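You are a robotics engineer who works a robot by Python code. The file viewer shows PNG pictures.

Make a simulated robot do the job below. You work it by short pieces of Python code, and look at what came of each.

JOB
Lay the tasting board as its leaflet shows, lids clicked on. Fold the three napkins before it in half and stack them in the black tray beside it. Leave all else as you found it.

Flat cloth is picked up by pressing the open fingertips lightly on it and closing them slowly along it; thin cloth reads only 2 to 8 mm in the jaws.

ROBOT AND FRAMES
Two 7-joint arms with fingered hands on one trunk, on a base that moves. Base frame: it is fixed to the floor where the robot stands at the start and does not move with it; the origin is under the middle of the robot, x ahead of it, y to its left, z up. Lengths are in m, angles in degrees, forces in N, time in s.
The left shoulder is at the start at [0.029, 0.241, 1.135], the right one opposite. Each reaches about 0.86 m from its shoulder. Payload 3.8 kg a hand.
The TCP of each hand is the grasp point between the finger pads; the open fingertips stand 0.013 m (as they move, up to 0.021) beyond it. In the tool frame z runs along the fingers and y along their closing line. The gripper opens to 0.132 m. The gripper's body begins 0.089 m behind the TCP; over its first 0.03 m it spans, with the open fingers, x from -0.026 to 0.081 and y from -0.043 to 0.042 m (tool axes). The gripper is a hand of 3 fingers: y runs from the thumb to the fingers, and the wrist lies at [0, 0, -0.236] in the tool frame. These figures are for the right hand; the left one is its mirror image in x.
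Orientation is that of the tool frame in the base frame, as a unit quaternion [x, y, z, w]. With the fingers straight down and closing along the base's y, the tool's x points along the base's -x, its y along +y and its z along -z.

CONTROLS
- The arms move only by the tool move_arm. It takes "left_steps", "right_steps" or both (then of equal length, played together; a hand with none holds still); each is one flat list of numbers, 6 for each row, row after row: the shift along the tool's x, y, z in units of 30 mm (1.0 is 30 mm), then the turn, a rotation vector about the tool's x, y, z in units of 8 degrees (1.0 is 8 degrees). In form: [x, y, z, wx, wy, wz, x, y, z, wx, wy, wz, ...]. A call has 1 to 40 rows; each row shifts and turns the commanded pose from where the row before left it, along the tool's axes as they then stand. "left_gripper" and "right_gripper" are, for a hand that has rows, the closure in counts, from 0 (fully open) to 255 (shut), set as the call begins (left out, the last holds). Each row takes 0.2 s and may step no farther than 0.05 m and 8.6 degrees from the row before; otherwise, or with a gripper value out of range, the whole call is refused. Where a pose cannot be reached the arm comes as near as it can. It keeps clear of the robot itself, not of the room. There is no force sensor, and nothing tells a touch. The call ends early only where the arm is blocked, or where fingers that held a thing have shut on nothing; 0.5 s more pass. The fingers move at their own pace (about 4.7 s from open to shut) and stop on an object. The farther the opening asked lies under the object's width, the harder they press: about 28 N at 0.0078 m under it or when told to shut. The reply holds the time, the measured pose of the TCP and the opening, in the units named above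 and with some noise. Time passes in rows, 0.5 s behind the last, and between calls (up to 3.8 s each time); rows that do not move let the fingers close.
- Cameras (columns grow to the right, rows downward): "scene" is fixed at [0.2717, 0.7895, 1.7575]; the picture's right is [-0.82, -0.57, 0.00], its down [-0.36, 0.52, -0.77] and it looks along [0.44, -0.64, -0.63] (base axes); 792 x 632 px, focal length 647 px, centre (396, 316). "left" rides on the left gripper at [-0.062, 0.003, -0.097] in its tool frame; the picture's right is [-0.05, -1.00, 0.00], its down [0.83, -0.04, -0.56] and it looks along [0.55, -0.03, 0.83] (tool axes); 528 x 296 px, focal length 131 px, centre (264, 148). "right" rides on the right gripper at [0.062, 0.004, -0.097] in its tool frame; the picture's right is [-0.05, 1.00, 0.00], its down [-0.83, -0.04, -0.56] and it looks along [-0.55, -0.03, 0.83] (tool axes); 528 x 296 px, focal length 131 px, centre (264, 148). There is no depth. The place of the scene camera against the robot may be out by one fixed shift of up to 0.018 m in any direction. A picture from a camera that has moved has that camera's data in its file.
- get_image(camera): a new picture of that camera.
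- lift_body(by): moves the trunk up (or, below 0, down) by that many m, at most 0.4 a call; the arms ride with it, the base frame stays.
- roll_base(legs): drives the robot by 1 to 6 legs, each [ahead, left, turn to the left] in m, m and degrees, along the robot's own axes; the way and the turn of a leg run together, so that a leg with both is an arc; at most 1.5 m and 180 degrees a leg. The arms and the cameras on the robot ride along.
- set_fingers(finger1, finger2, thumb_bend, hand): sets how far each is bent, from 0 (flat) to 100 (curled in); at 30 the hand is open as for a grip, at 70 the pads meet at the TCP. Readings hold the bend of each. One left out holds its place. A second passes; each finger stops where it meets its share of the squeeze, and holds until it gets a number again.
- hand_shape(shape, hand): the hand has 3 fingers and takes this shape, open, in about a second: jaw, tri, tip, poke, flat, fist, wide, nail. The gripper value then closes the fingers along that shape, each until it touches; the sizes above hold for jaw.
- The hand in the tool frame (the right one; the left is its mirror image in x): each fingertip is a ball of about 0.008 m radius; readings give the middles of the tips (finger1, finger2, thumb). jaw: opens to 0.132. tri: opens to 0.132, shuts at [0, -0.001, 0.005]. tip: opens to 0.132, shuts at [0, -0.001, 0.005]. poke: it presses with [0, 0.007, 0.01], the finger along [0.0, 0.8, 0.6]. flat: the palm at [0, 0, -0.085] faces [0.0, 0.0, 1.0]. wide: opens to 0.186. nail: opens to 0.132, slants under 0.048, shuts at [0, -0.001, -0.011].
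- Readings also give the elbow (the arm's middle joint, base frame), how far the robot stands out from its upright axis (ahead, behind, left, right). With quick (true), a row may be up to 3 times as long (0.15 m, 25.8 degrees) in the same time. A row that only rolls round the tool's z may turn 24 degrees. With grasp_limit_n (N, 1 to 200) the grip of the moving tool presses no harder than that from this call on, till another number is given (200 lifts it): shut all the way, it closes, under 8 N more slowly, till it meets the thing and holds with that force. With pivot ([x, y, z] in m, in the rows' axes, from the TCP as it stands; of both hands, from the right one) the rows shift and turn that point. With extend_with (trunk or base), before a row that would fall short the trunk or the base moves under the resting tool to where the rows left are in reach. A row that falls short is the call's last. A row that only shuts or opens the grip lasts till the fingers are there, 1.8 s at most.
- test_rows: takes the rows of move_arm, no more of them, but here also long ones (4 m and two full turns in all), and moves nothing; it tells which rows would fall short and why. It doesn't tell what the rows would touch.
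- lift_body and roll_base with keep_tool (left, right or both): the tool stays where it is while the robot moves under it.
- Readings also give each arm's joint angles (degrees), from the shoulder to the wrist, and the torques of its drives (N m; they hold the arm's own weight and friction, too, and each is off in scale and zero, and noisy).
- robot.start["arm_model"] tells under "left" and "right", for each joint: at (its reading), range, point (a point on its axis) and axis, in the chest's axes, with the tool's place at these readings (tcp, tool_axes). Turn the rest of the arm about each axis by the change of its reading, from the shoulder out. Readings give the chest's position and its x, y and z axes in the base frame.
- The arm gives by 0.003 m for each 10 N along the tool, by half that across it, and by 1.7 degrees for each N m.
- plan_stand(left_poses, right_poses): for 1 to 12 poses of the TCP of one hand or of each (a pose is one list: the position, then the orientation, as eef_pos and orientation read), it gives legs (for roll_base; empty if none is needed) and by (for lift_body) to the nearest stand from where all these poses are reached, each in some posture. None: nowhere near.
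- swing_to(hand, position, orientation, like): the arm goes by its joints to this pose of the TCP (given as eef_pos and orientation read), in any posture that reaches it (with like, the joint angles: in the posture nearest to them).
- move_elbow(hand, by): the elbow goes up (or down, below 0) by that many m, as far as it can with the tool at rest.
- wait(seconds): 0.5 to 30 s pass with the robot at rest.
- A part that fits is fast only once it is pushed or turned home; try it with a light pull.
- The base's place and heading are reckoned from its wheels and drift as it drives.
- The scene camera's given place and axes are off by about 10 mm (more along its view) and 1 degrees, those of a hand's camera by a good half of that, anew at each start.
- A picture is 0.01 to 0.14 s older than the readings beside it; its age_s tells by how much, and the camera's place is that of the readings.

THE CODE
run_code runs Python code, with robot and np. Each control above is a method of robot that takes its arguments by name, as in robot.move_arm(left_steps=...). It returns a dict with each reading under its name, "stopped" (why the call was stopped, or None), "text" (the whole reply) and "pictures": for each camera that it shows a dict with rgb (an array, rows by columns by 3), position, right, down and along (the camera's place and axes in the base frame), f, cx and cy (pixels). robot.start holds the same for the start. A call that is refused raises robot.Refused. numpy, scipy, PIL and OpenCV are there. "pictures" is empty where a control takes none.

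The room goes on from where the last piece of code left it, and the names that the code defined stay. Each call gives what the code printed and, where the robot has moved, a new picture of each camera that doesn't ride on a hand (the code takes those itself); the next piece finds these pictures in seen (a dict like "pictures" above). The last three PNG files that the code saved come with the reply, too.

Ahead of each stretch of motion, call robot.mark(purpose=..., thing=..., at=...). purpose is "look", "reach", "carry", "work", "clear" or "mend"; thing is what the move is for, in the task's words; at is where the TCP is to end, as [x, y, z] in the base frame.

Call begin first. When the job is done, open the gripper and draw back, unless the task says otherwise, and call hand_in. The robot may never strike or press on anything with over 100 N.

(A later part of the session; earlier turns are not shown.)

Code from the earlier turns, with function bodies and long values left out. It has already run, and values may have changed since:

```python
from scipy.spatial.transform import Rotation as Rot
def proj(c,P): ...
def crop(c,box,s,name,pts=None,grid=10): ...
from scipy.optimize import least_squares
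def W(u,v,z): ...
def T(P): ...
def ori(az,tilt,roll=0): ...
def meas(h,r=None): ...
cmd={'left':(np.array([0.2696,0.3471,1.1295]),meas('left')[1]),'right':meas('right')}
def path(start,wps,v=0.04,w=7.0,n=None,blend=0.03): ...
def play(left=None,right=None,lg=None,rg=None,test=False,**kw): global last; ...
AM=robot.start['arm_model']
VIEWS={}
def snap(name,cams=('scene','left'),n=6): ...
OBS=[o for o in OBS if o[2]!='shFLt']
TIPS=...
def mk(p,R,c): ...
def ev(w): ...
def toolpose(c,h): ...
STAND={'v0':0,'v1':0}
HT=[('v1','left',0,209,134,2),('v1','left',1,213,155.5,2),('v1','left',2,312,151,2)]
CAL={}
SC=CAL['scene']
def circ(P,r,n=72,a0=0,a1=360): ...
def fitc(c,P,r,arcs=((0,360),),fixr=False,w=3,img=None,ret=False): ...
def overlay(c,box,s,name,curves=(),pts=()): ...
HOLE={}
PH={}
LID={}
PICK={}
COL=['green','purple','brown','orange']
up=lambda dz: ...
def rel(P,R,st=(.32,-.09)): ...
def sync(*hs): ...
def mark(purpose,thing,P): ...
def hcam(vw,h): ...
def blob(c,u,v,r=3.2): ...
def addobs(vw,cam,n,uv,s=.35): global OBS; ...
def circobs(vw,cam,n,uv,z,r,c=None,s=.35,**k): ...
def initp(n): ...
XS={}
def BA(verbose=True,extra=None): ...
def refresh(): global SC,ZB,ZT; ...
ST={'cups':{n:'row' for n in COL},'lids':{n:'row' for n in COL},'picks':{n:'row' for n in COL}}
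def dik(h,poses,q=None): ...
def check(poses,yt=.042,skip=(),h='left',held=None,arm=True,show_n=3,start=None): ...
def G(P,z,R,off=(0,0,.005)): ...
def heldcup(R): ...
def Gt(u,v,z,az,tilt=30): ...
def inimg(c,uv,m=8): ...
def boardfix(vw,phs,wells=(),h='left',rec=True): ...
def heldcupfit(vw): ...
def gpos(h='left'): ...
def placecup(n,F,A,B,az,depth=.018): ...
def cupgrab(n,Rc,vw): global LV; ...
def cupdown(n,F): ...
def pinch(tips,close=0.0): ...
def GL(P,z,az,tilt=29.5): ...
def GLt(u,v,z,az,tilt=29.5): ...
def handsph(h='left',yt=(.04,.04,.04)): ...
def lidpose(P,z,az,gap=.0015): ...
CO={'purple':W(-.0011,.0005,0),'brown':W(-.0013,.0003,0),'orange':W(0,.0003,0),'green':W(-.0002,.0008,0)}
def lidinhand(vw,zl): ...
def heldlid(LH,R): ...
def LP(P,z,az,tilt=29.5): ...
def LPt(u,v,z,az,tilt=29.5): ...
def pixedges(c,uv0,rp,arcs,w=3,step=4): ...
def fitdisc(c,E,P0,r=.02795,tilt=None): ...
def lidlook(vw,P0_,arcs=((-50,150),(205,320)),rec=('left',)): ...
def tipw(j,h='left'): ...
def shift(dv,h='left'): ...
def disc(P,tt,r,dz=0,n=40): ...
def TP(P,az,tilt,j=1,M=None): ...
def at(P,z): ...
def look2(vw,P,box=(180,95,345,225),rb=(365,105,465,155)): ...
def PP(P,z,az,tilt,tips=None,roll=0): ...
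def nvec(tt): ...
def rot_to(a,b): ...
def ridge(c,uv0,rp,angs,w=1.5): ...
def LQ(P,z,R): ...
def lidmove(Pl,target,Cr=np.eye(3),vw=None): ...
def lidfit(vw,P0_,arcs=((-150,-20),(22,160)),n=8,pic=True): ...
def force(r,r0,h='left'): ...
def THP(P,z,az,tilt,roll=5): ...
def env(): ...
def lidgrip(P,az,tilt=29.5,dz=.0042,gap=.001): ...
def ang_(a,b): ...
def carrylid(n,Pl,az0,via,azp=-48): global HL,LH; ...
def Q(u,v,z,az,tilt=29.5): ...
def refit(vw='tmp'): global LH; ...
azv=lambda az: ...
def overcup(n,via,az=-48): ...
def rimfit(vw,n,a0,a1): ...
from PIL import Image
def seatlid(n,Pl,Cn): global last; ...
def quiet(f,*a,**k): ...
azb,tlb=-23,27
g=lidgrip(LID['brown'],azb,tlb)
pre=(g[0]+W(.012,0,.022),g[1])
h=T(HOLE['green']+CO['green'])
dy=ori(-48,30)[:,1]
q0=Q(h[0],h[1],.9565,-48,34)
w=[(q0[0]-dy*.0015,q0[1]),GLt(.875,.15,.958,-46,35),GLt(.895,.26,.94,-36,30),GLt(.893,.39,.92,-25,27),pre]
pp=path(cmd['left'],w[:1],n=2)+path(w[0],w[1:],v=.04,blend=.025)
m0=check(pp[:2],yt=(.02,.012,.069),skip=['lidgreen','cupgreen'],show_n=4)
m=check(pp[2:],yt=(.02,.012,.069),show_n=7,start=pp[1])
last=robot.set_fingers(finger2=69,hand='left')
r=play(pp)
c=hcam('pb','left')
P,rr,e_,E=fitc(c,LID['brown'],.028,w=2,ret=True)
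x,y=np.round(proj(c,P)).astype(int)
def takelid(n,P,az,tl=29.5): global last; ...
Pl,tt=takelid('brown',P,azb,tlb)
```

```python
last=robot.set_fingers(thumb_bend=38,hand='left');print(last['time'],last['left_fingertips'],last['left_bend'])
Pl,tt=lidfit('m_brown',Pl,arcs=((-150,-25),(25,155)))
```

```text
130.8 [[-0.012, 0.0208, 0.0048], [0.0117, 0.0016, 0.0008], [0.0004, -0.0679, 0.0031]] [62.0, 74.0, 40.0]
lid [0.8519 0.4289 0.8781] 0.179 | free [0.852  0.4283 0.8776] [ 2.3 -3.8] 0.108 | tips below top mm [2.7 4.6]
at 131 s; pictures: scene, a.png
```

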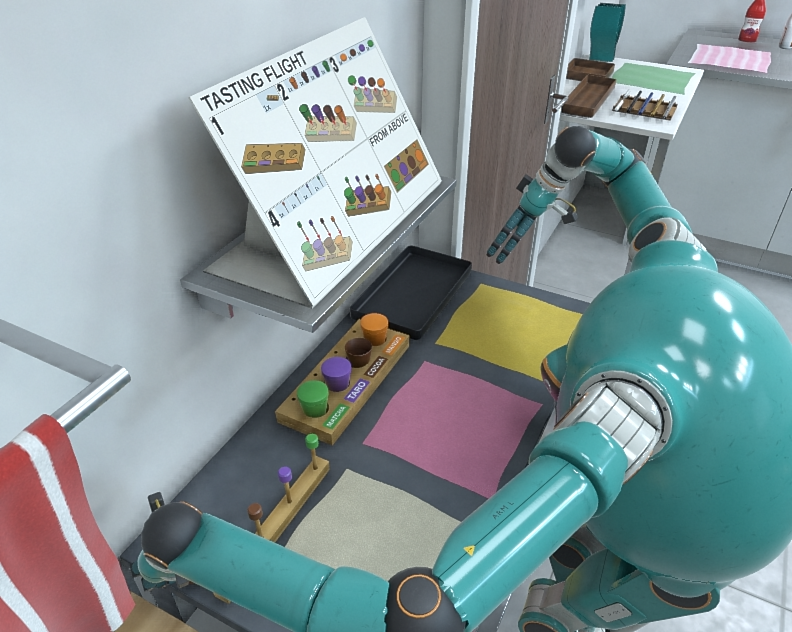

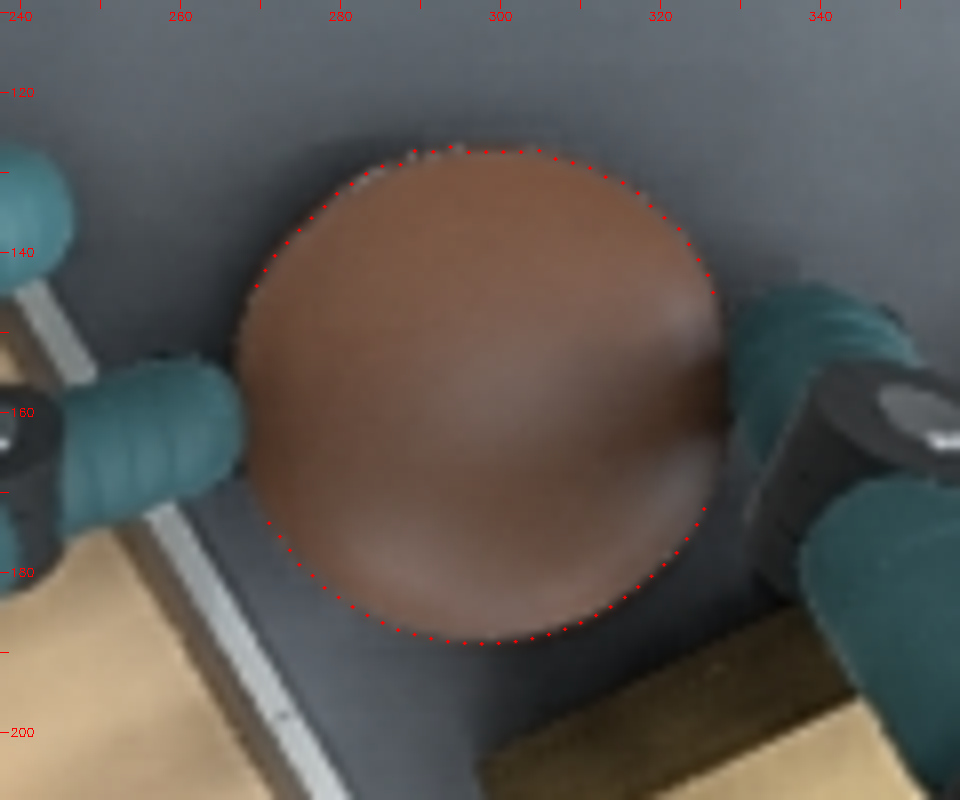

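```python
n='brown';p,R=meas('left');LH=R.T@(Pl-p);HL=heldlid(LH,R);ST['lids'][n]='hand';s=T(Pl)
w=[Q(s[0]+.010,s[1]-.001,s[2]+.007,azb,27),Q(s[0]+.033,s[1]-.02,.905,azb-3,27),Q(.887,.29,.935,-44,28.5)]
pp=path(cmd['left'],w[:1],n=2)+path(w[0],w[1:],v=.036,blend=.025)
m0=check(pp[:2],yt=(.02,.002,.069),held=None,show_n=4)
m=check(pp[2:],yt=(.02,.002,.069),held=HL,show_n=6,start=pp[1])
if min(m,m0)>=3:
    mark('carry','brown lid',Q(*T(HOLE[n]+CO[n])[:2],.938,-48,28.5)[0])
    r=play(pp);print(r['left_fingertips'],r['left_bend'])
    p,R=meas('left');Pl,tt=lidfit('c_brown',p+R@LH,arcs=((-150,-25),(25,155)));LH=R.T@(Pl-p)
```

```text
pred q [  47.   84.  -23.   71.  -81.   67. -129.] elbow [0.492 0.452 1.099]
  clear 2 rows [(8, 'knoborange', 1), (12, 'towel', 2), (15, 'stickorange', 1), (19, 'rack', 1)]
  pred q [  62.   77.  -27.   79.  -85.   77. -131.] elbow [0.547 0.425 1.092]
  clear 7 rows [(15, 'towel', 1), (19, 'knoborange', 1), (24, 'wall', 7), (26, 'stickorange', 1), (31, 'rack', 1), (38, 'knobbrown', 4)]
t 133.1 stopped: None
left uvz [0.9154 0.3051 0.9373] err mm [-1.8  0.2 -0. ] deg 0.26 open 0.0762 bend [62.0, 75.0, 38.0] 
   q [62.3, 76.9, -27.4, 79.5, -84.6, 77.0, -130.8] elbow [0.546 0.426 1.094]
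[[-0.012, 0.0208, 0.0048], [0.0122, -0.0012, -0.0013], [0.0003, -0.0688, 0.0023]] [62.0, 75.0, 38.0]
lid [0.8842 0.2889 0.932 ] 0.093 | free [0.8841 0.2889 0.9322] [-0.9 -3.6] 0.075 | tips below top mm [-0.6  1.8]
at 133 s; pictures: scene, a.png
```

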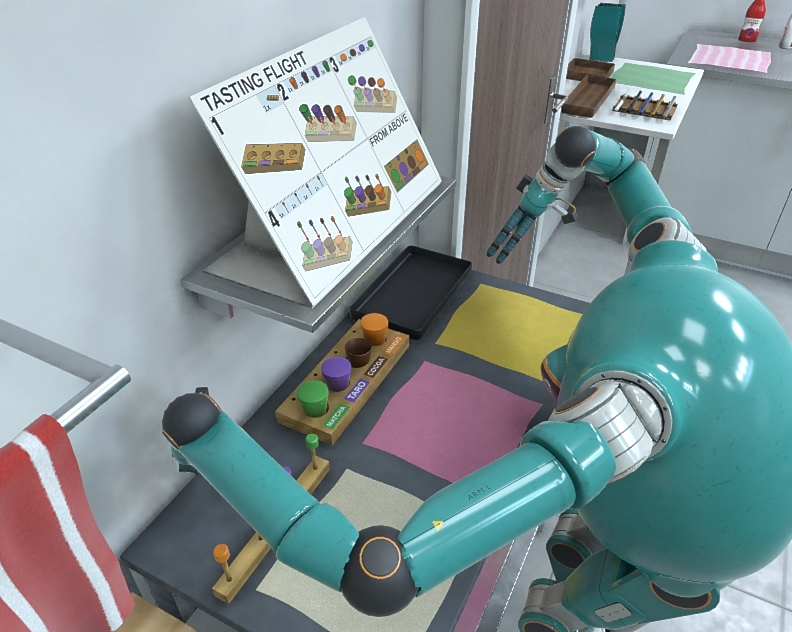

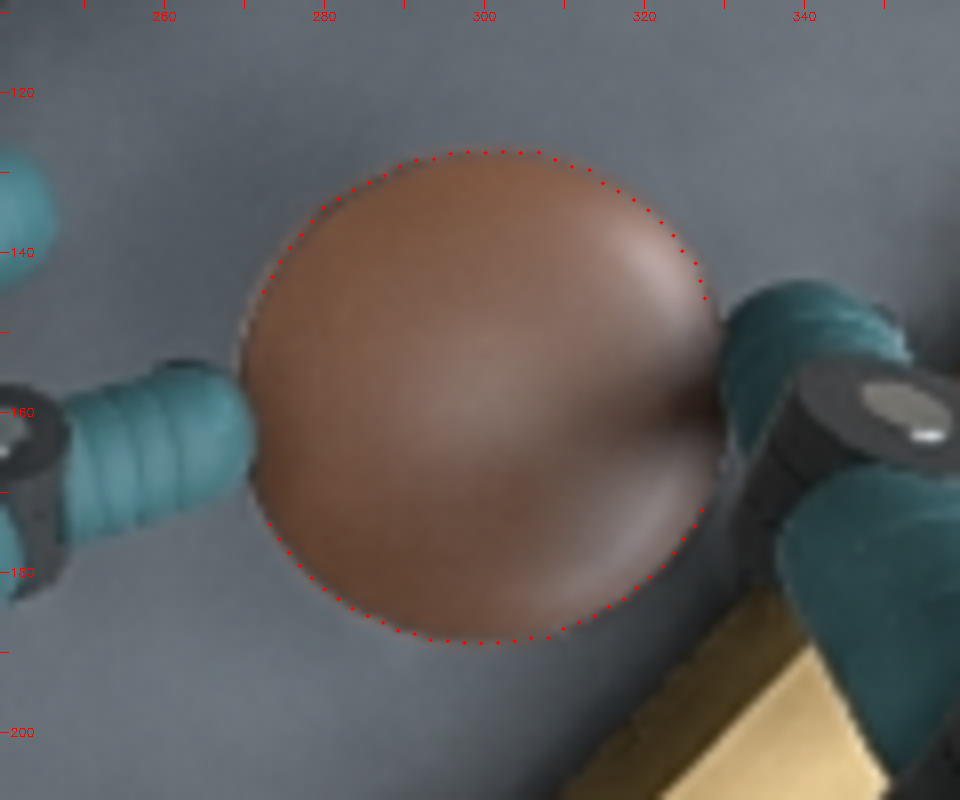

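```python
A=[crop(hcam(v_,'left'),(255,118,350,198),6,'a.png',None,grid=10) for v_ in ('m_brown','c_brown','m_green','o_green')]
Image.fromarray(np.vstack([np.hstack(A[:2]),np.hstack(A[2:])])).save('a.png')
for v_ in ('m_brown','c_brown','m_green','o_green'):
    im=VIEWS[v_]['left']['rgb'].astype(float);ch=im[...,0]-im[...,2] if 'brown' in v_ else im[...,1]-im[...,2]
    print(v_,'top',ch[123:131,298:303].mean(1).round(0),'bot',ch[185:193,296:301].mean(1).round(0))
    print('      lum',im[123:131,298:303].mean((1,2)).round(0),im[185:193,296:301].mean((1,2)).round(0))
```

```text
m_brown top [-12. -11. -10.   0.  20.  41.  53.  56.] bot [29. 30. 29. 22.  9. -1. -4. -5.]
      lum [81. 78. 79. 72. 72. 92. 90. 90.] [103. 102. 100.  91.  56.  50.  53.  53.]
c_brown top [-15. -15. -15.  -9.  10.  36.  55.  59.] bot [ 43.  43.  41.  29.   9.  -6. -12. -13.]
      lum [105. 104. 104. 103. 103.  92.  91.  93.] [ 79.  79.  77.  80.  95. 100.  99.  98.]
m_green top [-5. -4.  4. 25. 53. 73. 78. 78.] bot [45. 44. 42. 31. 14.  2. -3. -5.]
      lum [ 85.  81.  77.  76. 127. 127. 124. 125.] [74. 74. 76. 81. 68. 60. 63. 66.]
o_green top [30. 29. 33. 43. 58. 69. 72. 74.] bot [61. 65. 65. 53. 28.  6. -3. -6.]
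      lum [ 29.  28.  22.  36. 106. 118. 114. 113.] [128. 125. 123. 128. 107.  97. 103. 105.]
at 133 s; pictures: a.png
```

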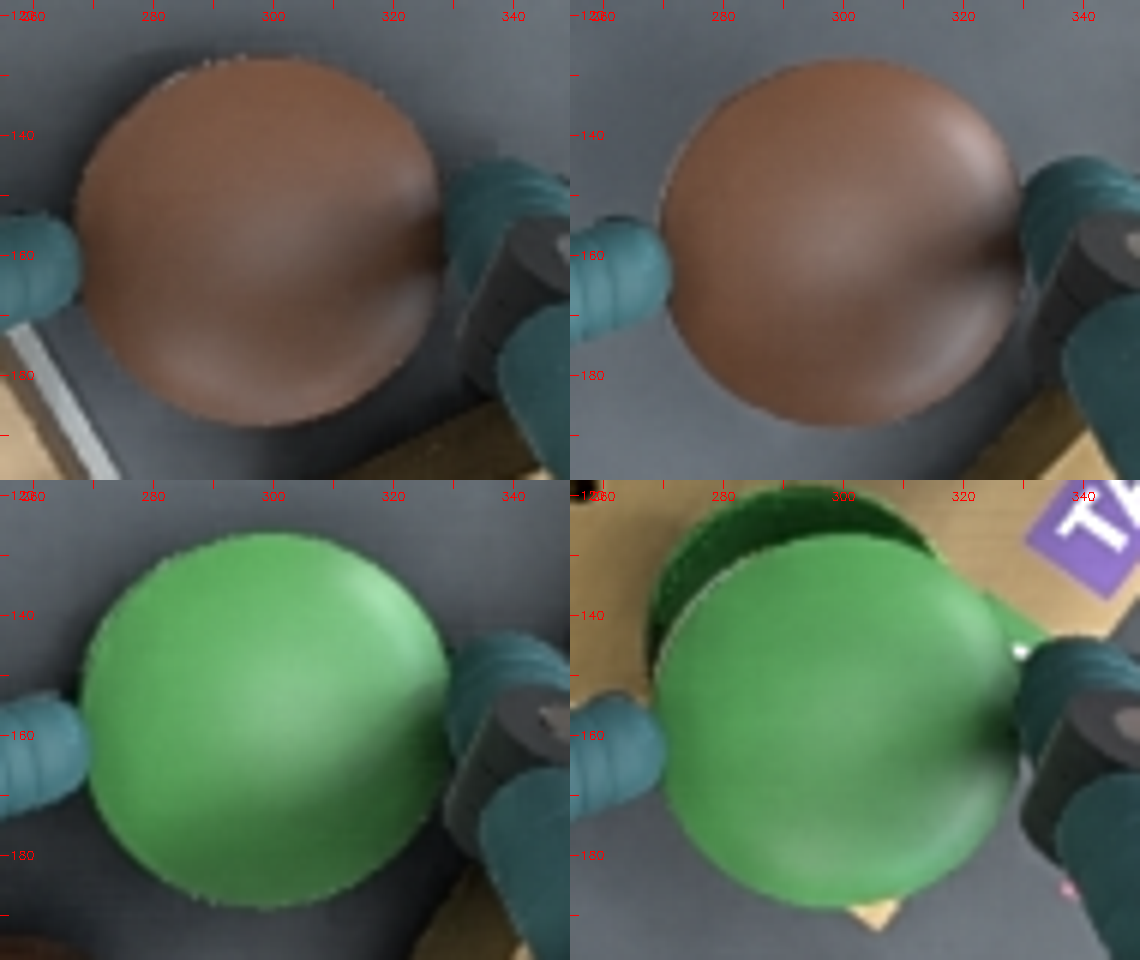

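```python
p,R=meas('left');HL=heldlid(LH,R)
hh=T(HOLE[n]+CO[n]-azv(-48)*.009)
w=[Q(.885,.20,.953,-47,35),Q(.875,.11,.963,-44,39),Q(.866,.02,.963,-45,39),Q(hh[0]+.002,hh[1]+.003,.958,-48,36),Q(hh[0]-.001,hh[1],.9465,-48,29)]
pp=path(cmd['left'],w,v=.036,blend=.02)
m=check(pp,yt=(.02,.002,.069),held=HL,show_n=7)
```

```text
pred q [  83.   50.  -45.  102. -107.   80.  -84.] elbow [0.663 0.299 1.069]
  clear 12 rows [(1, 'cupbrown', 12), (3, 'lidpurple', 10), (4, 'lidgreen', 6), (8, 'shelf', 12), (12, 'cuppurple', 10), (13, 'cupgreen', 6), (22, 'lidorange', 12)]
at 133 s; pictures: none, as the robot has not moved
```

```python
w=[Q(.885,.20,.954,-47,35),Q(.875,.11,.9645,-44,39),Q(.866,.02,.9645,-45,39),Q(hh[0]+.002,hh[1]+.002,.9595,-48,36.5),Q(hh[0]-.001,hh[1],.9478,-48,29)]
pp=path(cmd['left'],w,v=.036,blend=.018)
m=check(pp,yt=(.02,.002,.069),held=HL,show_n=7)
if m>=2:
    r=play(pp);print(r['left_fingertips'],r['left_bend']);vw='o_'+n
    p,R=meas('left');print('by hand',T(p+R@LH));Pl,tt=lidfit(vw,p+R@LH,arcs=((-150,-25),(25,155)));c=hcam(vw,'left')
    P0_=HOLE[n]+CO[n]+up(.0347)
    overlay(c,(230,95,360,205),9,'b.png',[circ(HOLE[k]+CO[k]+up(.0347),.0263,60) for k in ['brown']]+[circ(PH[k],.0037,8) for k in COL]+[circ(p+R@LH,.028,36)])
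```

```text
pred q [  84.   50.  -45.  102. -107.   80.  -84.] elbow [0.663 0.299 1.069]
  clear 13 rows [(3, 'cupbrown', 13), (4, 'lidpurple', 11), (6, 'lidgreen', 6), (7, 'shelf', 13), (13, 'cuppurple', 11), (15, 'cupgreen', 6), (22, 'lidorange', 13)]
t 136.1 stopped: None
left uvz [ 0.8832 -0.0322  0.9518] err mm [-1.4  0.6 -0.4] deg 0.32 open 0.0762 bend [62.0, 75.0, 38.0] 
   q [83.5, 49.8, -44.8, 102.1, -107.2, 80.7, -83.8] elbow [0.663 0.299 1.07 ]
[[-0.012, 0.0208, 0.0048], [0.0122, -0.0012, -0.0013], [0.0003, -0.0688, 0.0023]] [62.0, 75.0, 38.0]
by hand [ 0.851  -0.0462  0.9463]
lid [ 0.8518 -0.0458  0.9473] 0.144 | free [ 0.8517 -0.0461  0.9469] [ 1.4 -1.8] 0.127 | tips below top mm [0.3 3. ]
at 136 s; pictures: scene, a.png, b.png
```

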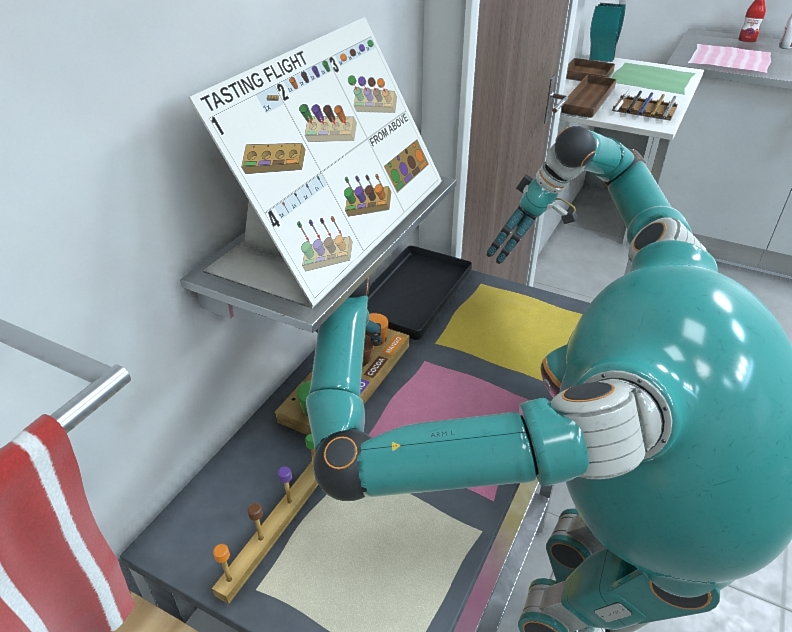

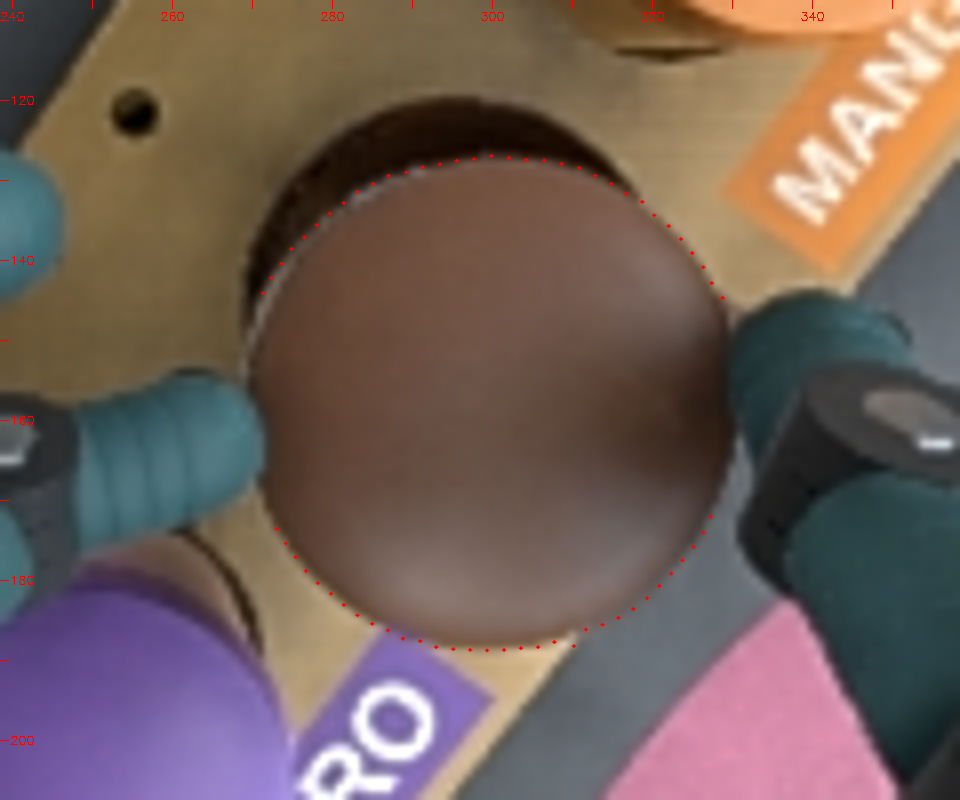

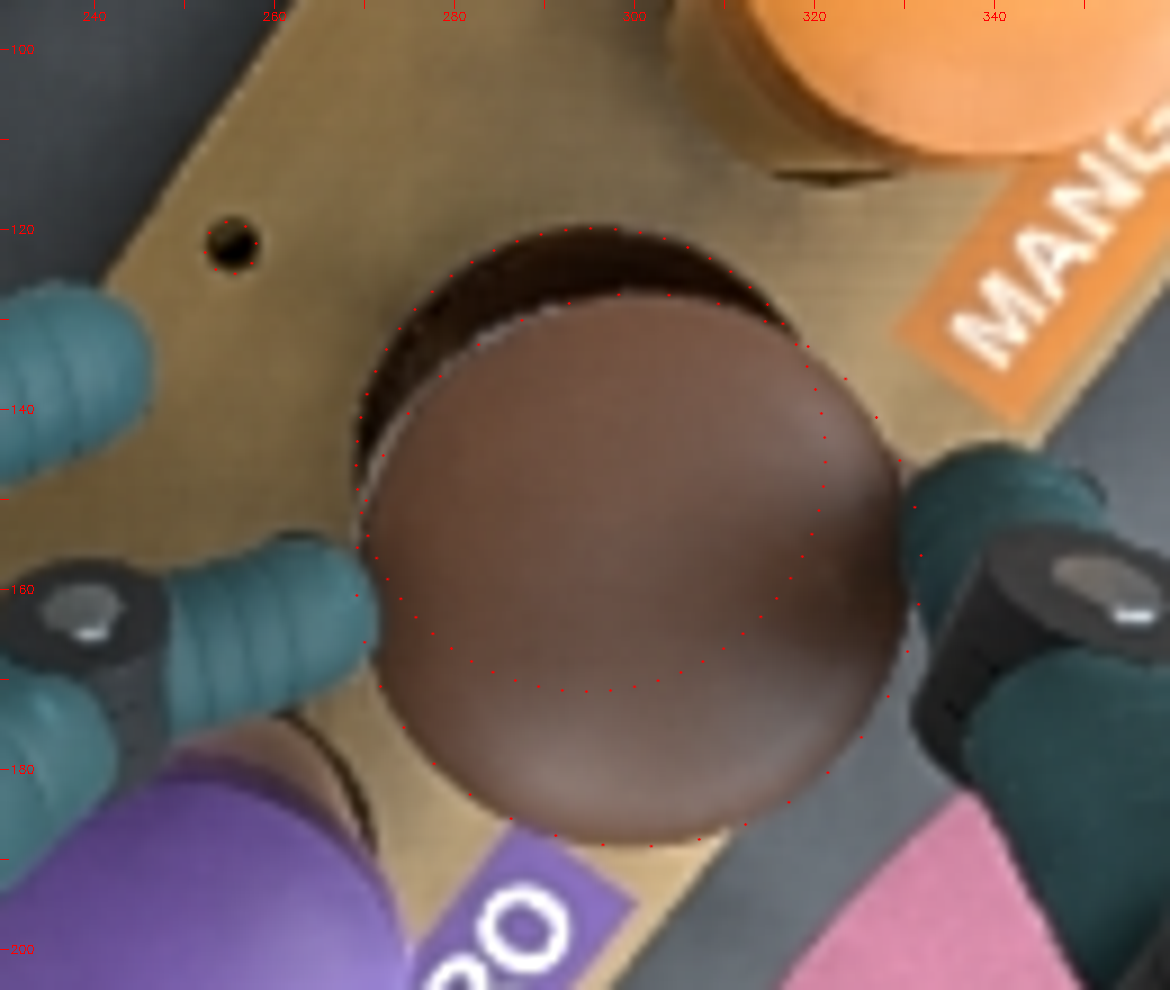

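```python
Cn=rimfit(vw,n,-95,25)
Cn=Cn+azv(-48)*.0004
print('use',(T(Cn-P0_)*1000).round(1))
if np.linalg.norm(Cn-P0_)<.002:
    Pl=at(Pl,.9469);p,R=meas('left');LH=R.T@(Pl-p)
    Ps=seatlid(n,Pl,Cn);p,R=meas('left');print('by hand',(T(p+R@LH-Cn)*1000).round(1))
    d=snap('sr',('right',),n=10);crop(d['right'],(330,90,480,160),8,'b.png');
```

```text
rim vs expected mm [ 0.1 -0.4  0. ] res 0.13
use [ 0.4 -0.7  0. ]
t 136.8 stopped: None
left uvz [ 0.8901 -0.0406  0.9497] err mm [-1.5  0.4 -0.8] deg 0.36 open 0.0762 bend [62.0, 75.0, 38.0] 
   q [84.4, 48.1, -45.5, 100.0, -107.8, 80.4, -84.2] elbow [0.668 0.291 1.069]
above: off mm [-0.1 -0.2 14.7]
t 137.9 stopped: None
left uvz [ 0.8902 -0.041   0.9425] err mm [-1.5 -0.2 -0.2] deg 0.23 open 0.0765 bend [62.0, 75.0, 38.0] 
   q [83.6, 48.0, -45.8, 99.9, -108.3, 79.6, -84.4] elbow [0.667 0.29  1.065]
[[-0.012, 0.0208, 0.0048], [0.0122, -0.0012, -0.0013], [-0.0004, -0.0701, 0.003]] F [ 0.5 -0.   1.9]
lid [ 0.8577 -0.0545  0.9394] 0.163 | free [ 0.8577 -0.0548  0.9396] [-1.2 -2.5] 0.114 | tips below top mm [1.6 4.5]
off mm [-1.  -0.4  9.2]
by hand [-0.  -0.6  7.5]
at 138 s; pictures: scene, a.png, b.png
```

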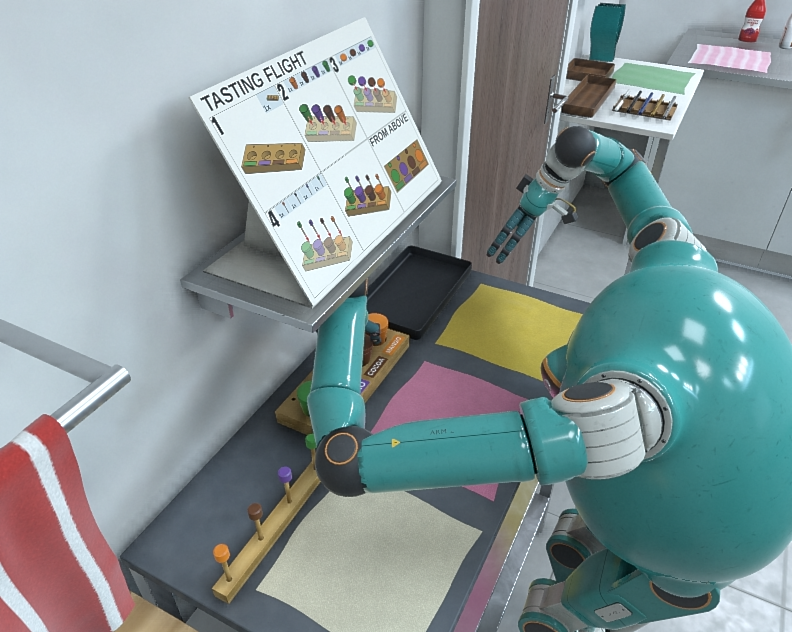

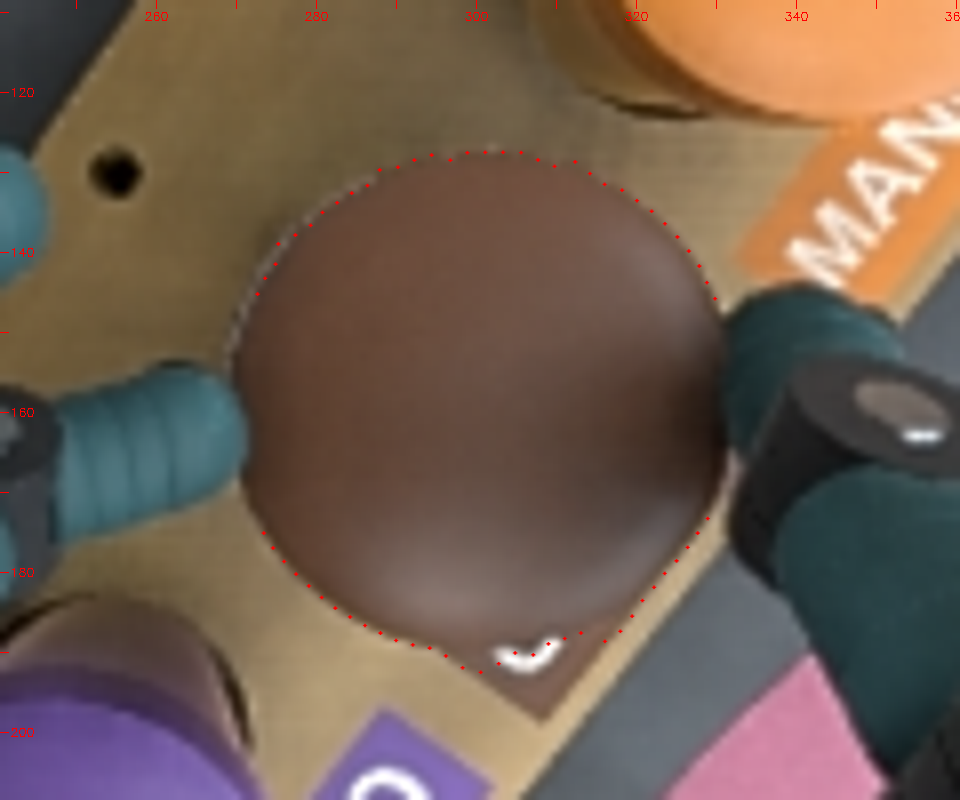

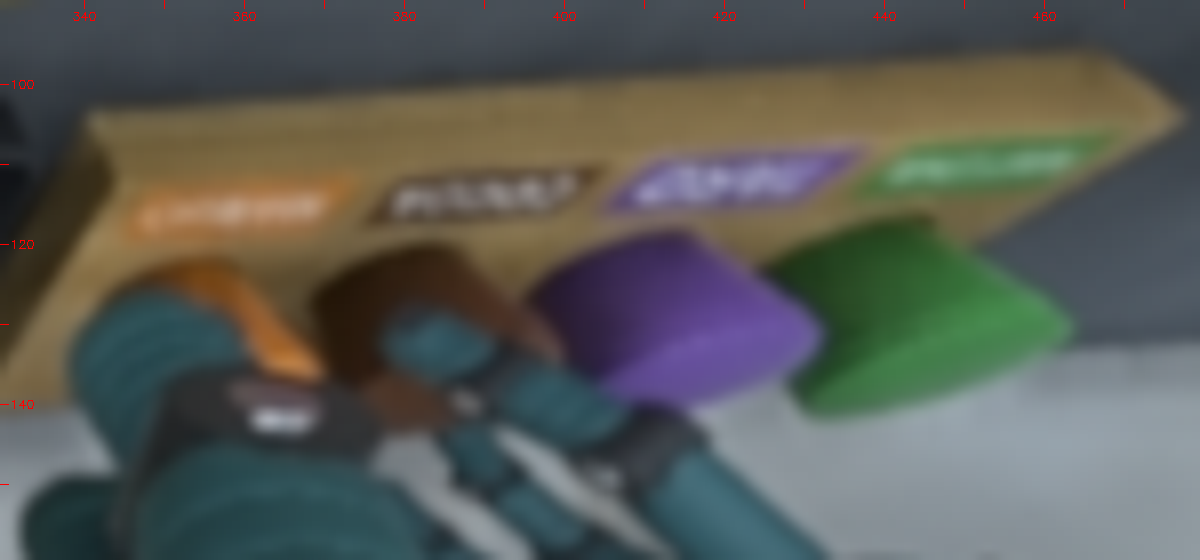

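```python
CO['brown']=at(Cn-HOLE['brown'],0)+W(-.0004,-.0002,0)
print({h:(CAL['mount'][h][0].round(4)) for h in ('left','right')},CAL.keys())
STAND['sr']=1;c=hcam('sr','right');p,R=meas('right');print(T(p),last['right_fingertips'],last['right_joint angles'],T(last['right_elbow']))
cur=[]
for t in last['right_fingertips']:
    X=p+R@np.array(t);dv=(X-c['position'])/np.linalg.norm(X-c['position']);a=np.cross(dv,[0,0,1]);a/=np.linalg.norm(a);b=np.cross(dv,a)
    cur.append(np.array([X+.008*(a*np.cos(k)+b*np.sin(k)) for k in np.linspace(0,2*np.pi,24)]))
overlay(c,(140,80,480,200),4,'a.png',cur+[circ(at(HOLE[k]+CO[k],.939),.028,36) for k in COL]);
```

```text
{'left': array([-0.0653,  0.0006, -0.0939]), 'right': array([ 0.0664,  0.0095, -0.0983])} dict_keys(['scene', 'P', 'Z', 'mount', 'cams', 'tools'])
[ 0.6768 -0.3615  1.0604] [[0.0115, 0.0734, 0.0051], [-0.0124, 0.0743, 0.0046], [0.0, -0.0752, 0.0034]] [64.0, 83.1, -0.1, 143.7, 98.2, -109.2, -16.8] [ 0.521  -0.62    1.1361]
at 138 s; pictures: a.png
```

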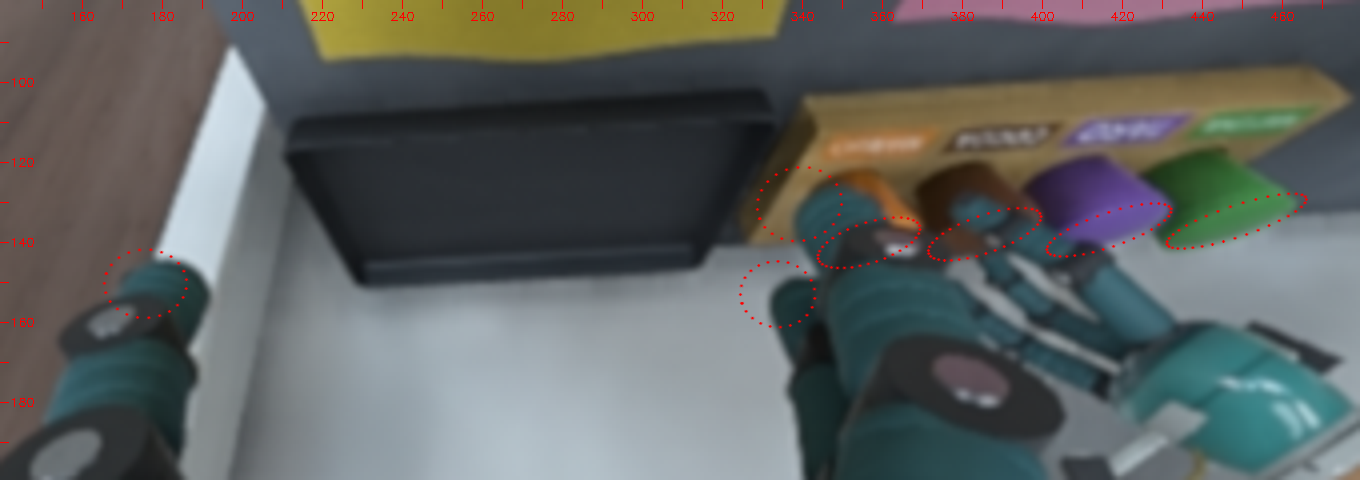

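```python
print(HT,TIPS);print([k for k in VIEWS]);print({o[0] for o in OBS if o[1]=='right'},[ (o[0],o[2]) for o in OBS if o[1]=='right'])
a=crop(c,(160,135,200,175),14,'a.png');b=crop(c,(325,118,365,175),14,'a.png')
H=max(a.shape[0],b.shape[0]);pad=lambda x:np.pad(x,((0,H-x.shape[0]),(0,0),(0,0)))
Image.fromarray(np.hstack([pad(a),pad(b)])).save('a.png')
v0=VIEWS['v0'] if 'v0' in VIEWS else None
if v0 and 'right' in v0: crop(v0['right'],(140,100,400,200),5,'b.png')
```

```text
[('v1', 'left', 0, 209, 134, 2), ('v1', 'left', 1, 213, 155.5, 2), ('v1', 'left', 2, 312, 151, 2)] [('v0', 'right', 0, 614, 428, 1.5), ('v0', 'right', 1, 597.5, 421, 1.5), ('v0', 'left', 0, 592, 617, 1.5), ('v1', 'left', 2, 527.5, 463.5, 1.5)]
['v0', 'v1', 'v2', 'v3', 'c1', 'c2', 'c3', 'c4', 'c5', 'tmp', 'c6', 'c7', 'c8', 'in_orange', 'c9', 'c10', 'in_green', 'l1', 'l2', 'l3', 'l4', 'l5', 'l6', 'l7', 'l8', 'l9', 'l10', 'l11', 'l12', 'l13', 'l14', 'l15', 'l16', 'l17', 'l18', 'l19', 'l20', 'l21', 'm1', 'm_orange', 'o_orange', 's_orange', 'now', 'pg', 'sc_a', 'm_green', 'o_green', 's_green', 'sr', 'pb', 'm_brown', 'c_brown', 'o_brown', 's_brown']
{'v1', 'v0', 'v3'} [('v0', 'yNR'), ('v0', 'yNL'), ('v0', 'yFL'), ('v0', 'pNR'), ('v0', 'pNL'), ('v0', 'pFL'), ('v0', 'pFR'), ('v0', 'cNR'), ('v0', 'cNL'), ('v0', 'cFR'), ('v1', 'yNR'), ('v1', 'yNL'), ('v1', 'yFL'), ('v1', 'yFR'), ('v1', 'pNR'), ('v1', 'pFR'), ('v1', 'cFR'), ('v1', 'shNLt'), ('v1', 'shNLb'), ('v1', 'shNRt'), ('v0', 'tabNR'), ('v1', 'tabNR'), ('v3', 'yFR'), ('v3', 'yFL'), ('v3', 'pFR'), ('v3', 'pFL')]
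at 138 s; pictures: a.png, b.png
```

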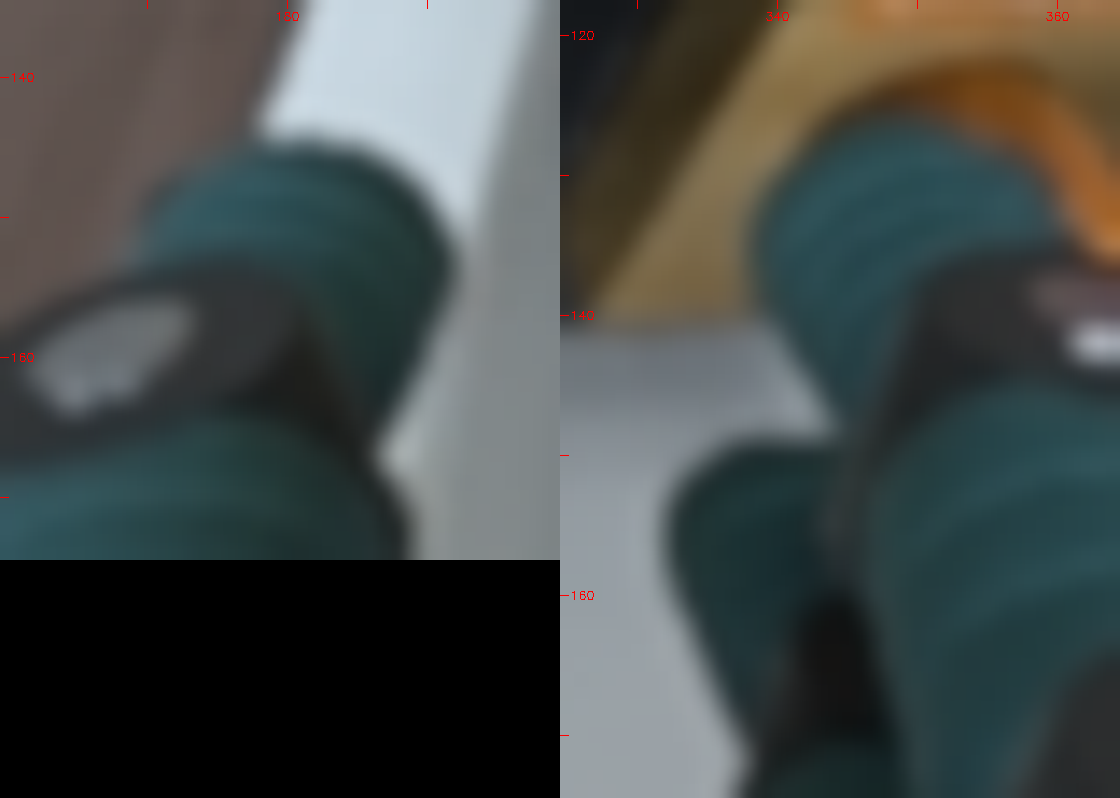

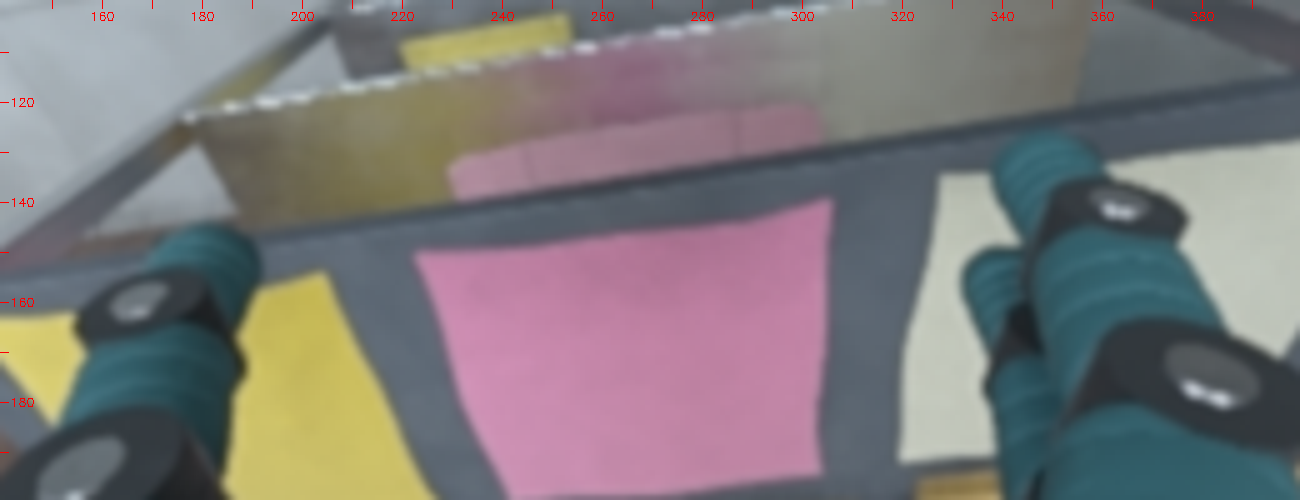

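```python
MR_old=CAL['mount']['right']
tp=np.array(last['right_fingertips']);uv=np.array([[349,135.3],[341.3,157],[181,153.5]])
f=lambda x:np.r_[(proj(mk(MR_old[0]+x[:3]/1000,MR_old[1],VIEWS['sr']['right']),tp)-uv).ravel()]
s=least_squares(f,np.zeros(3));print(s.x.round(1),s.fun.round(1));MRn=(MR_old[0]+s.x/1000,MR_old[1]);print(MRn[0])
CAL['mount']['right']=MRn
p,R=meas('right');ER=R@(MR_old[0]-MRn[0]);print('right true-told uvz mm',(T(ER)*1000).round(1))
print('v3',T(CAL['tools'][('v3','right')][0]-toolpose(VIEWS['v3']['right'],'right')[0])*1000,XS['right'].round(2),XS['left'].round(2))
print(np.array(AM['right']['range']))
# tray
SCv=dict(SC);SCv['rgb']=VIEWS['sc_a']['scene']['rgb'];crop(SCv,(340,235,485,345),8,'a.png');
crop(hcam('now','left'),(240,0,500,150),5,'b.png');
```

```text
[ 1.5 -6.3  4.6] [-0.6 -0.9  0.6 -0.1  0.1  1.1]
[ 0.0679  0.0032 -0.0936]
right true-told uvz mm [-0.6  6.2  4.9]
v3 [-0.9867 -0.8993 -0.2715] [ 4.57  5.96  0.54 -0.15  0.47  0.22] [-2.58 -2.43  3.33  0.31  0.06  0.05]
[[ -66.  170.]
 [ -23.  147.]
 [-147.  147.]
 [   2.  144.]
 [-164.  164.]
 [-115.  115.]
 [-172.  172.]]
at 138 s; pictures: a.png, b.png
```

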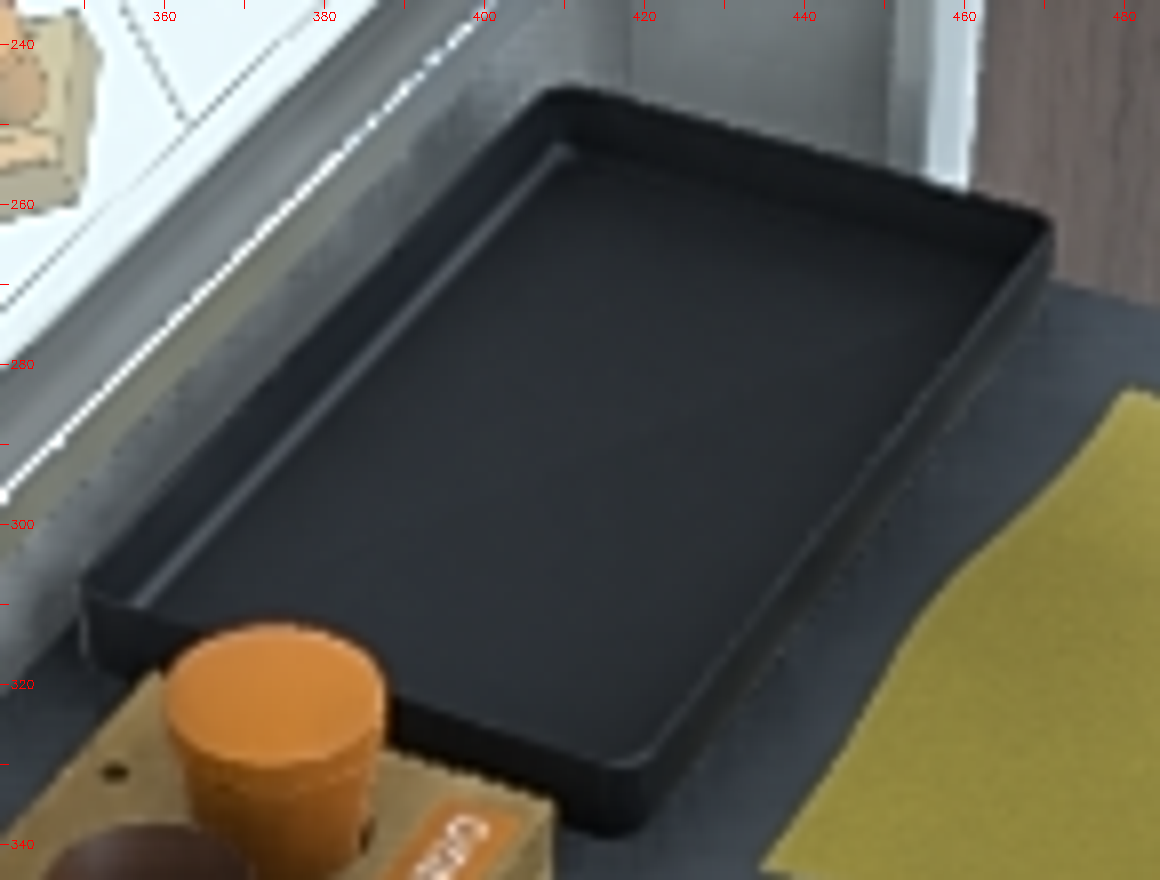

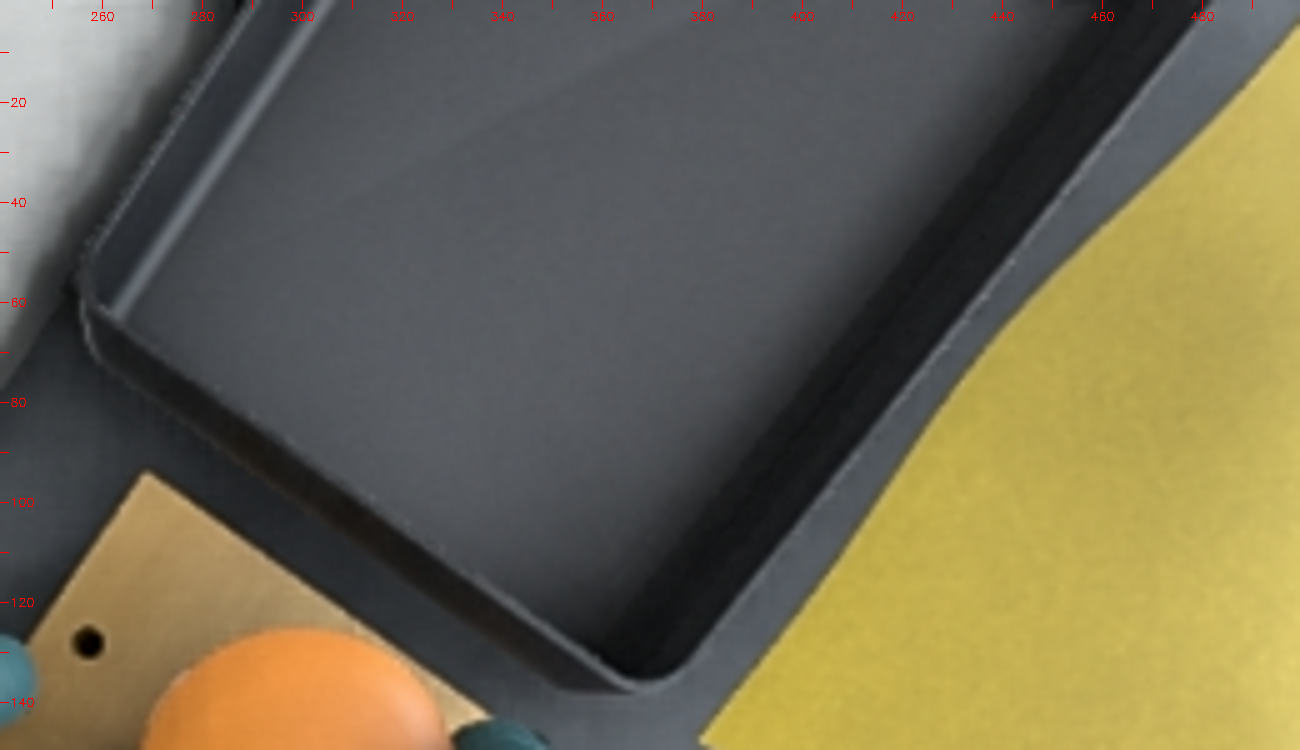

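```python
ST['lids']['brown']='in'
def pinchM(t,f):
    t=np.array(t,float);f=np.array(f,float);d=(f-t)/np.linalg.norm(f-t);w=np.cross(d,[0,1,0]);return (t+f)/2,Rot.from_rotvec(w/np.linalg.norm(w)*np.arccos(d[1])).as_matrix()
PC=pinchM([0,-.009,.004],[.012,.008,.005]);PK=pinchM([0,-.016,.005],[.012,.0155,.006]);PL=pinchM([0,-.035,.006],[.012,.0345,.007])
def RP(P,z,az=45,tilt=36,pf=None):
    pf=pf or PC;g=G(P,z,ori(az,tilt)@pf[1],pf[0]);return (g[0]-ER,g[1])
def KP(P,z,az,tilt=55): return G(P,z,ori(az,tilt)@PK[1],PK[0])
LC=lambda n:HOLE[n]+CO[n]
h=T(LC('brown'));q0=Q(h[0],h[1],.9595,-48,36)
wl0=(q0[0]-ori(-48,30)[:,1]*.0015,q0[1])
pl0=path(cmd['left'],[wl0],n=3)
print('left rise');check(pl0,yt=(.02,.012,.07),skip=['lidbrown','cupbrown'],show_n=4)
preK=KP(PICK['orange'],.9595+.018,-15)
wl=[GLt(.86,.03,.972,-44,44),KP(W(.85,.16,0),.995,-32,52),KP(W(.81,.33,0),1.0,-18,55),(preK[0]+up(.015),preK[1]),preK]
pl=path(wl0,wl,v=.04,blend=.03)
print('left');check(pl[:5],yt=(.025,.02,.07),show_n=4,start=wl0);check(pl,yt=(.025,.025,.025),show_n=5,start=wl0)
hov=RP(LC('orange'),.9395+.008+.008)
wr=[RP(W(.77,-.27,0),1.0,25,36),RP(W(.845,-.16,0),.968,42,38),hov]
pr=path(cmd['right'],wr,n=len(pl),blend=.04)
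print('right');check([(p+ER,R) for p,R in pr],yt=(.04,.04,.04),h='right',show_n=5,start=(cmd['right'][0]+ER,cmd['right'][1]))
pa=pr+path(hov,[RP(LC('green'),.9555)],n=8)
check([(p+ER,R) for p,R in pa],yt=(.009,.009,.009),h='right',show_n=5,start=(cmd['right'][0]+ER,cmd['right'][1]))
```

```text
left rise
  pred q [  81.   51.  -42.  105. -110.   75.  -83.] elbow [0.656 0.309 1.061]
  clear 3 rows [(10, 'shelf', 3), (15, 'lidorange', 1), (17, 'cuporange', 1), (22, 'lidpurple', 1)]
left
  pred q [  54.   81.  -23.  124. -108.   55.  -85.] elbow [0.515 0.442 1.094]
  clear 5 rows [(8, 'lidbrown', 1), (10, 'shelf', 1), (17, 'cupbrown', 1), (18, 'lidpurple', 2)]
  pred q [ -16.   73.   44.  110.  -89.   47. -123.] elbow [0.308 0.467 1.064]
  clear 14 rows [(10, 'shelf', 1), (12, 'lidbrown', 1), (14, 'knoborange', 14), (19, 'stickorange', 14), (20, 'lidpurple', 2)]
right
  pred q [ 74.  44. -34. 110.  63. -83. -34.] elbow [ 0.649 -0.471  1.017]
  clear 14 rows [(2, 'lidorange', 14), (9, 'cuporange', 14), (10, 'shelf', 12), (21, 'lidbrown', 14), (30, 'cupbrown', 14)]
  pred q [ 92.  14. -47.  84.  49. -81. -24.] elbow [ 0.691 -0.279  1.044]
  clear 22 rows [(7, 'lidbrown', 17), (7, 'lidgreen', 21), (7, 'lidorange', 14), (7, 'lidpurple', 19), (10, 'shelf', 12)]
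at 138 s; pictures: none, as the robot has not moved
```

```python
mark('clear','brown lid',wl0[0])
last=robot.set_fingers(finger2=69,hand='left');print(last['left_fingertips'],last['left_bend'])
r=play(pl0,[cmd['right']]*3,rg=255)
if not r['stopped']:
    mark('reach','orange lid',hov[0])
    r=play(pl,pr,lg=193);print(r['left_fingertips'],r['right_fingertips'])
    STAND['h1']=1;d=snap('h1',('scene','left','right'),n=8)
    def rcam(vw):
        c=dict(hcam(vw,'right'));c['position']=c['position']+ER;return c
    c=rcam('h1');overlay(c,(160,60,400,220),5,'a.png',[circ(at(LC(k),.939),.028,36) for k in COL]+[circ(PH[k],.0037,8) for k in COL])
    c=hcam('h1','left');overlay(c,(160,60,400,240),5,'b.png',[circ(at(PICK[k],.9595),.0097,16) for k in COL])
    crop(d['scene'],(270,280,430,440),7,'c.png');
```

```text
[[-0.012, 0.0208, 0.0048], [0.0119, 0.0101, 0.0048], [-0.0002, -0.0655, 0.004]] [62.0, 69.0, 39.0]
t 140.0 stopped: None
left uvz [ 0.8878 -0.0408  0.9643] err mm [-1.5  0.5 -0.3] deg 0.54 open 0.073 bend [62.0, 69.0, 40.0] 
   q [81.0, 51.0, -42.6, 105.6, -109.9, 75.2, -82.7] elbow [0.656 0.309 1.062]
right uvz [ 0.6769 -0.3615  1.0603] err mm [-0.1 -0.1  0. ] deg 0.14 open 0.1128 bend [37.0, 37.0, 35.0] 
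   q [64.0, 83.1, 0.0, 143.7, 98.2, -109.2, -16.8] elbow [ 0.521 -0.62   1.136]
t 143.6 stopped: None
left uvz [0.7898 0.4273 0.9856] err mm [-1.7 -0.   0.3] deg 0.32 open 0.031 bend [60.0, 61.0, 61.0] 
   q [-13.2, 71.2, 43.7, 110.7, -91.1, 49.8, -122.8] elbow [0.31  0.465 1.051]
right uvz [ 0.8651 -0.1328  0.9581] err mm [-0.2 -1.5  0.9] deg 0.32 open 0.0138 bend [67.0, 67.0, 63.0] 
   q [74.9, 46.8, -35.9, 110.5, 65.0, -80.1, -34.2] elbow [ 0.646 -0.483  1.026]
[[-0.0118, 0.0239, 0.0054], [0.0118, 0.0223, 0.0051], [0.0001, -0.0247, 0.0042]] [[0.0115, 0.0126, 0.0053], [-0.0117, 0.0113, 0.0063], [0.0002, -0.0222, 0.0047]]
at 144 s; pictures: scene, a.png, b.png, c.png
```

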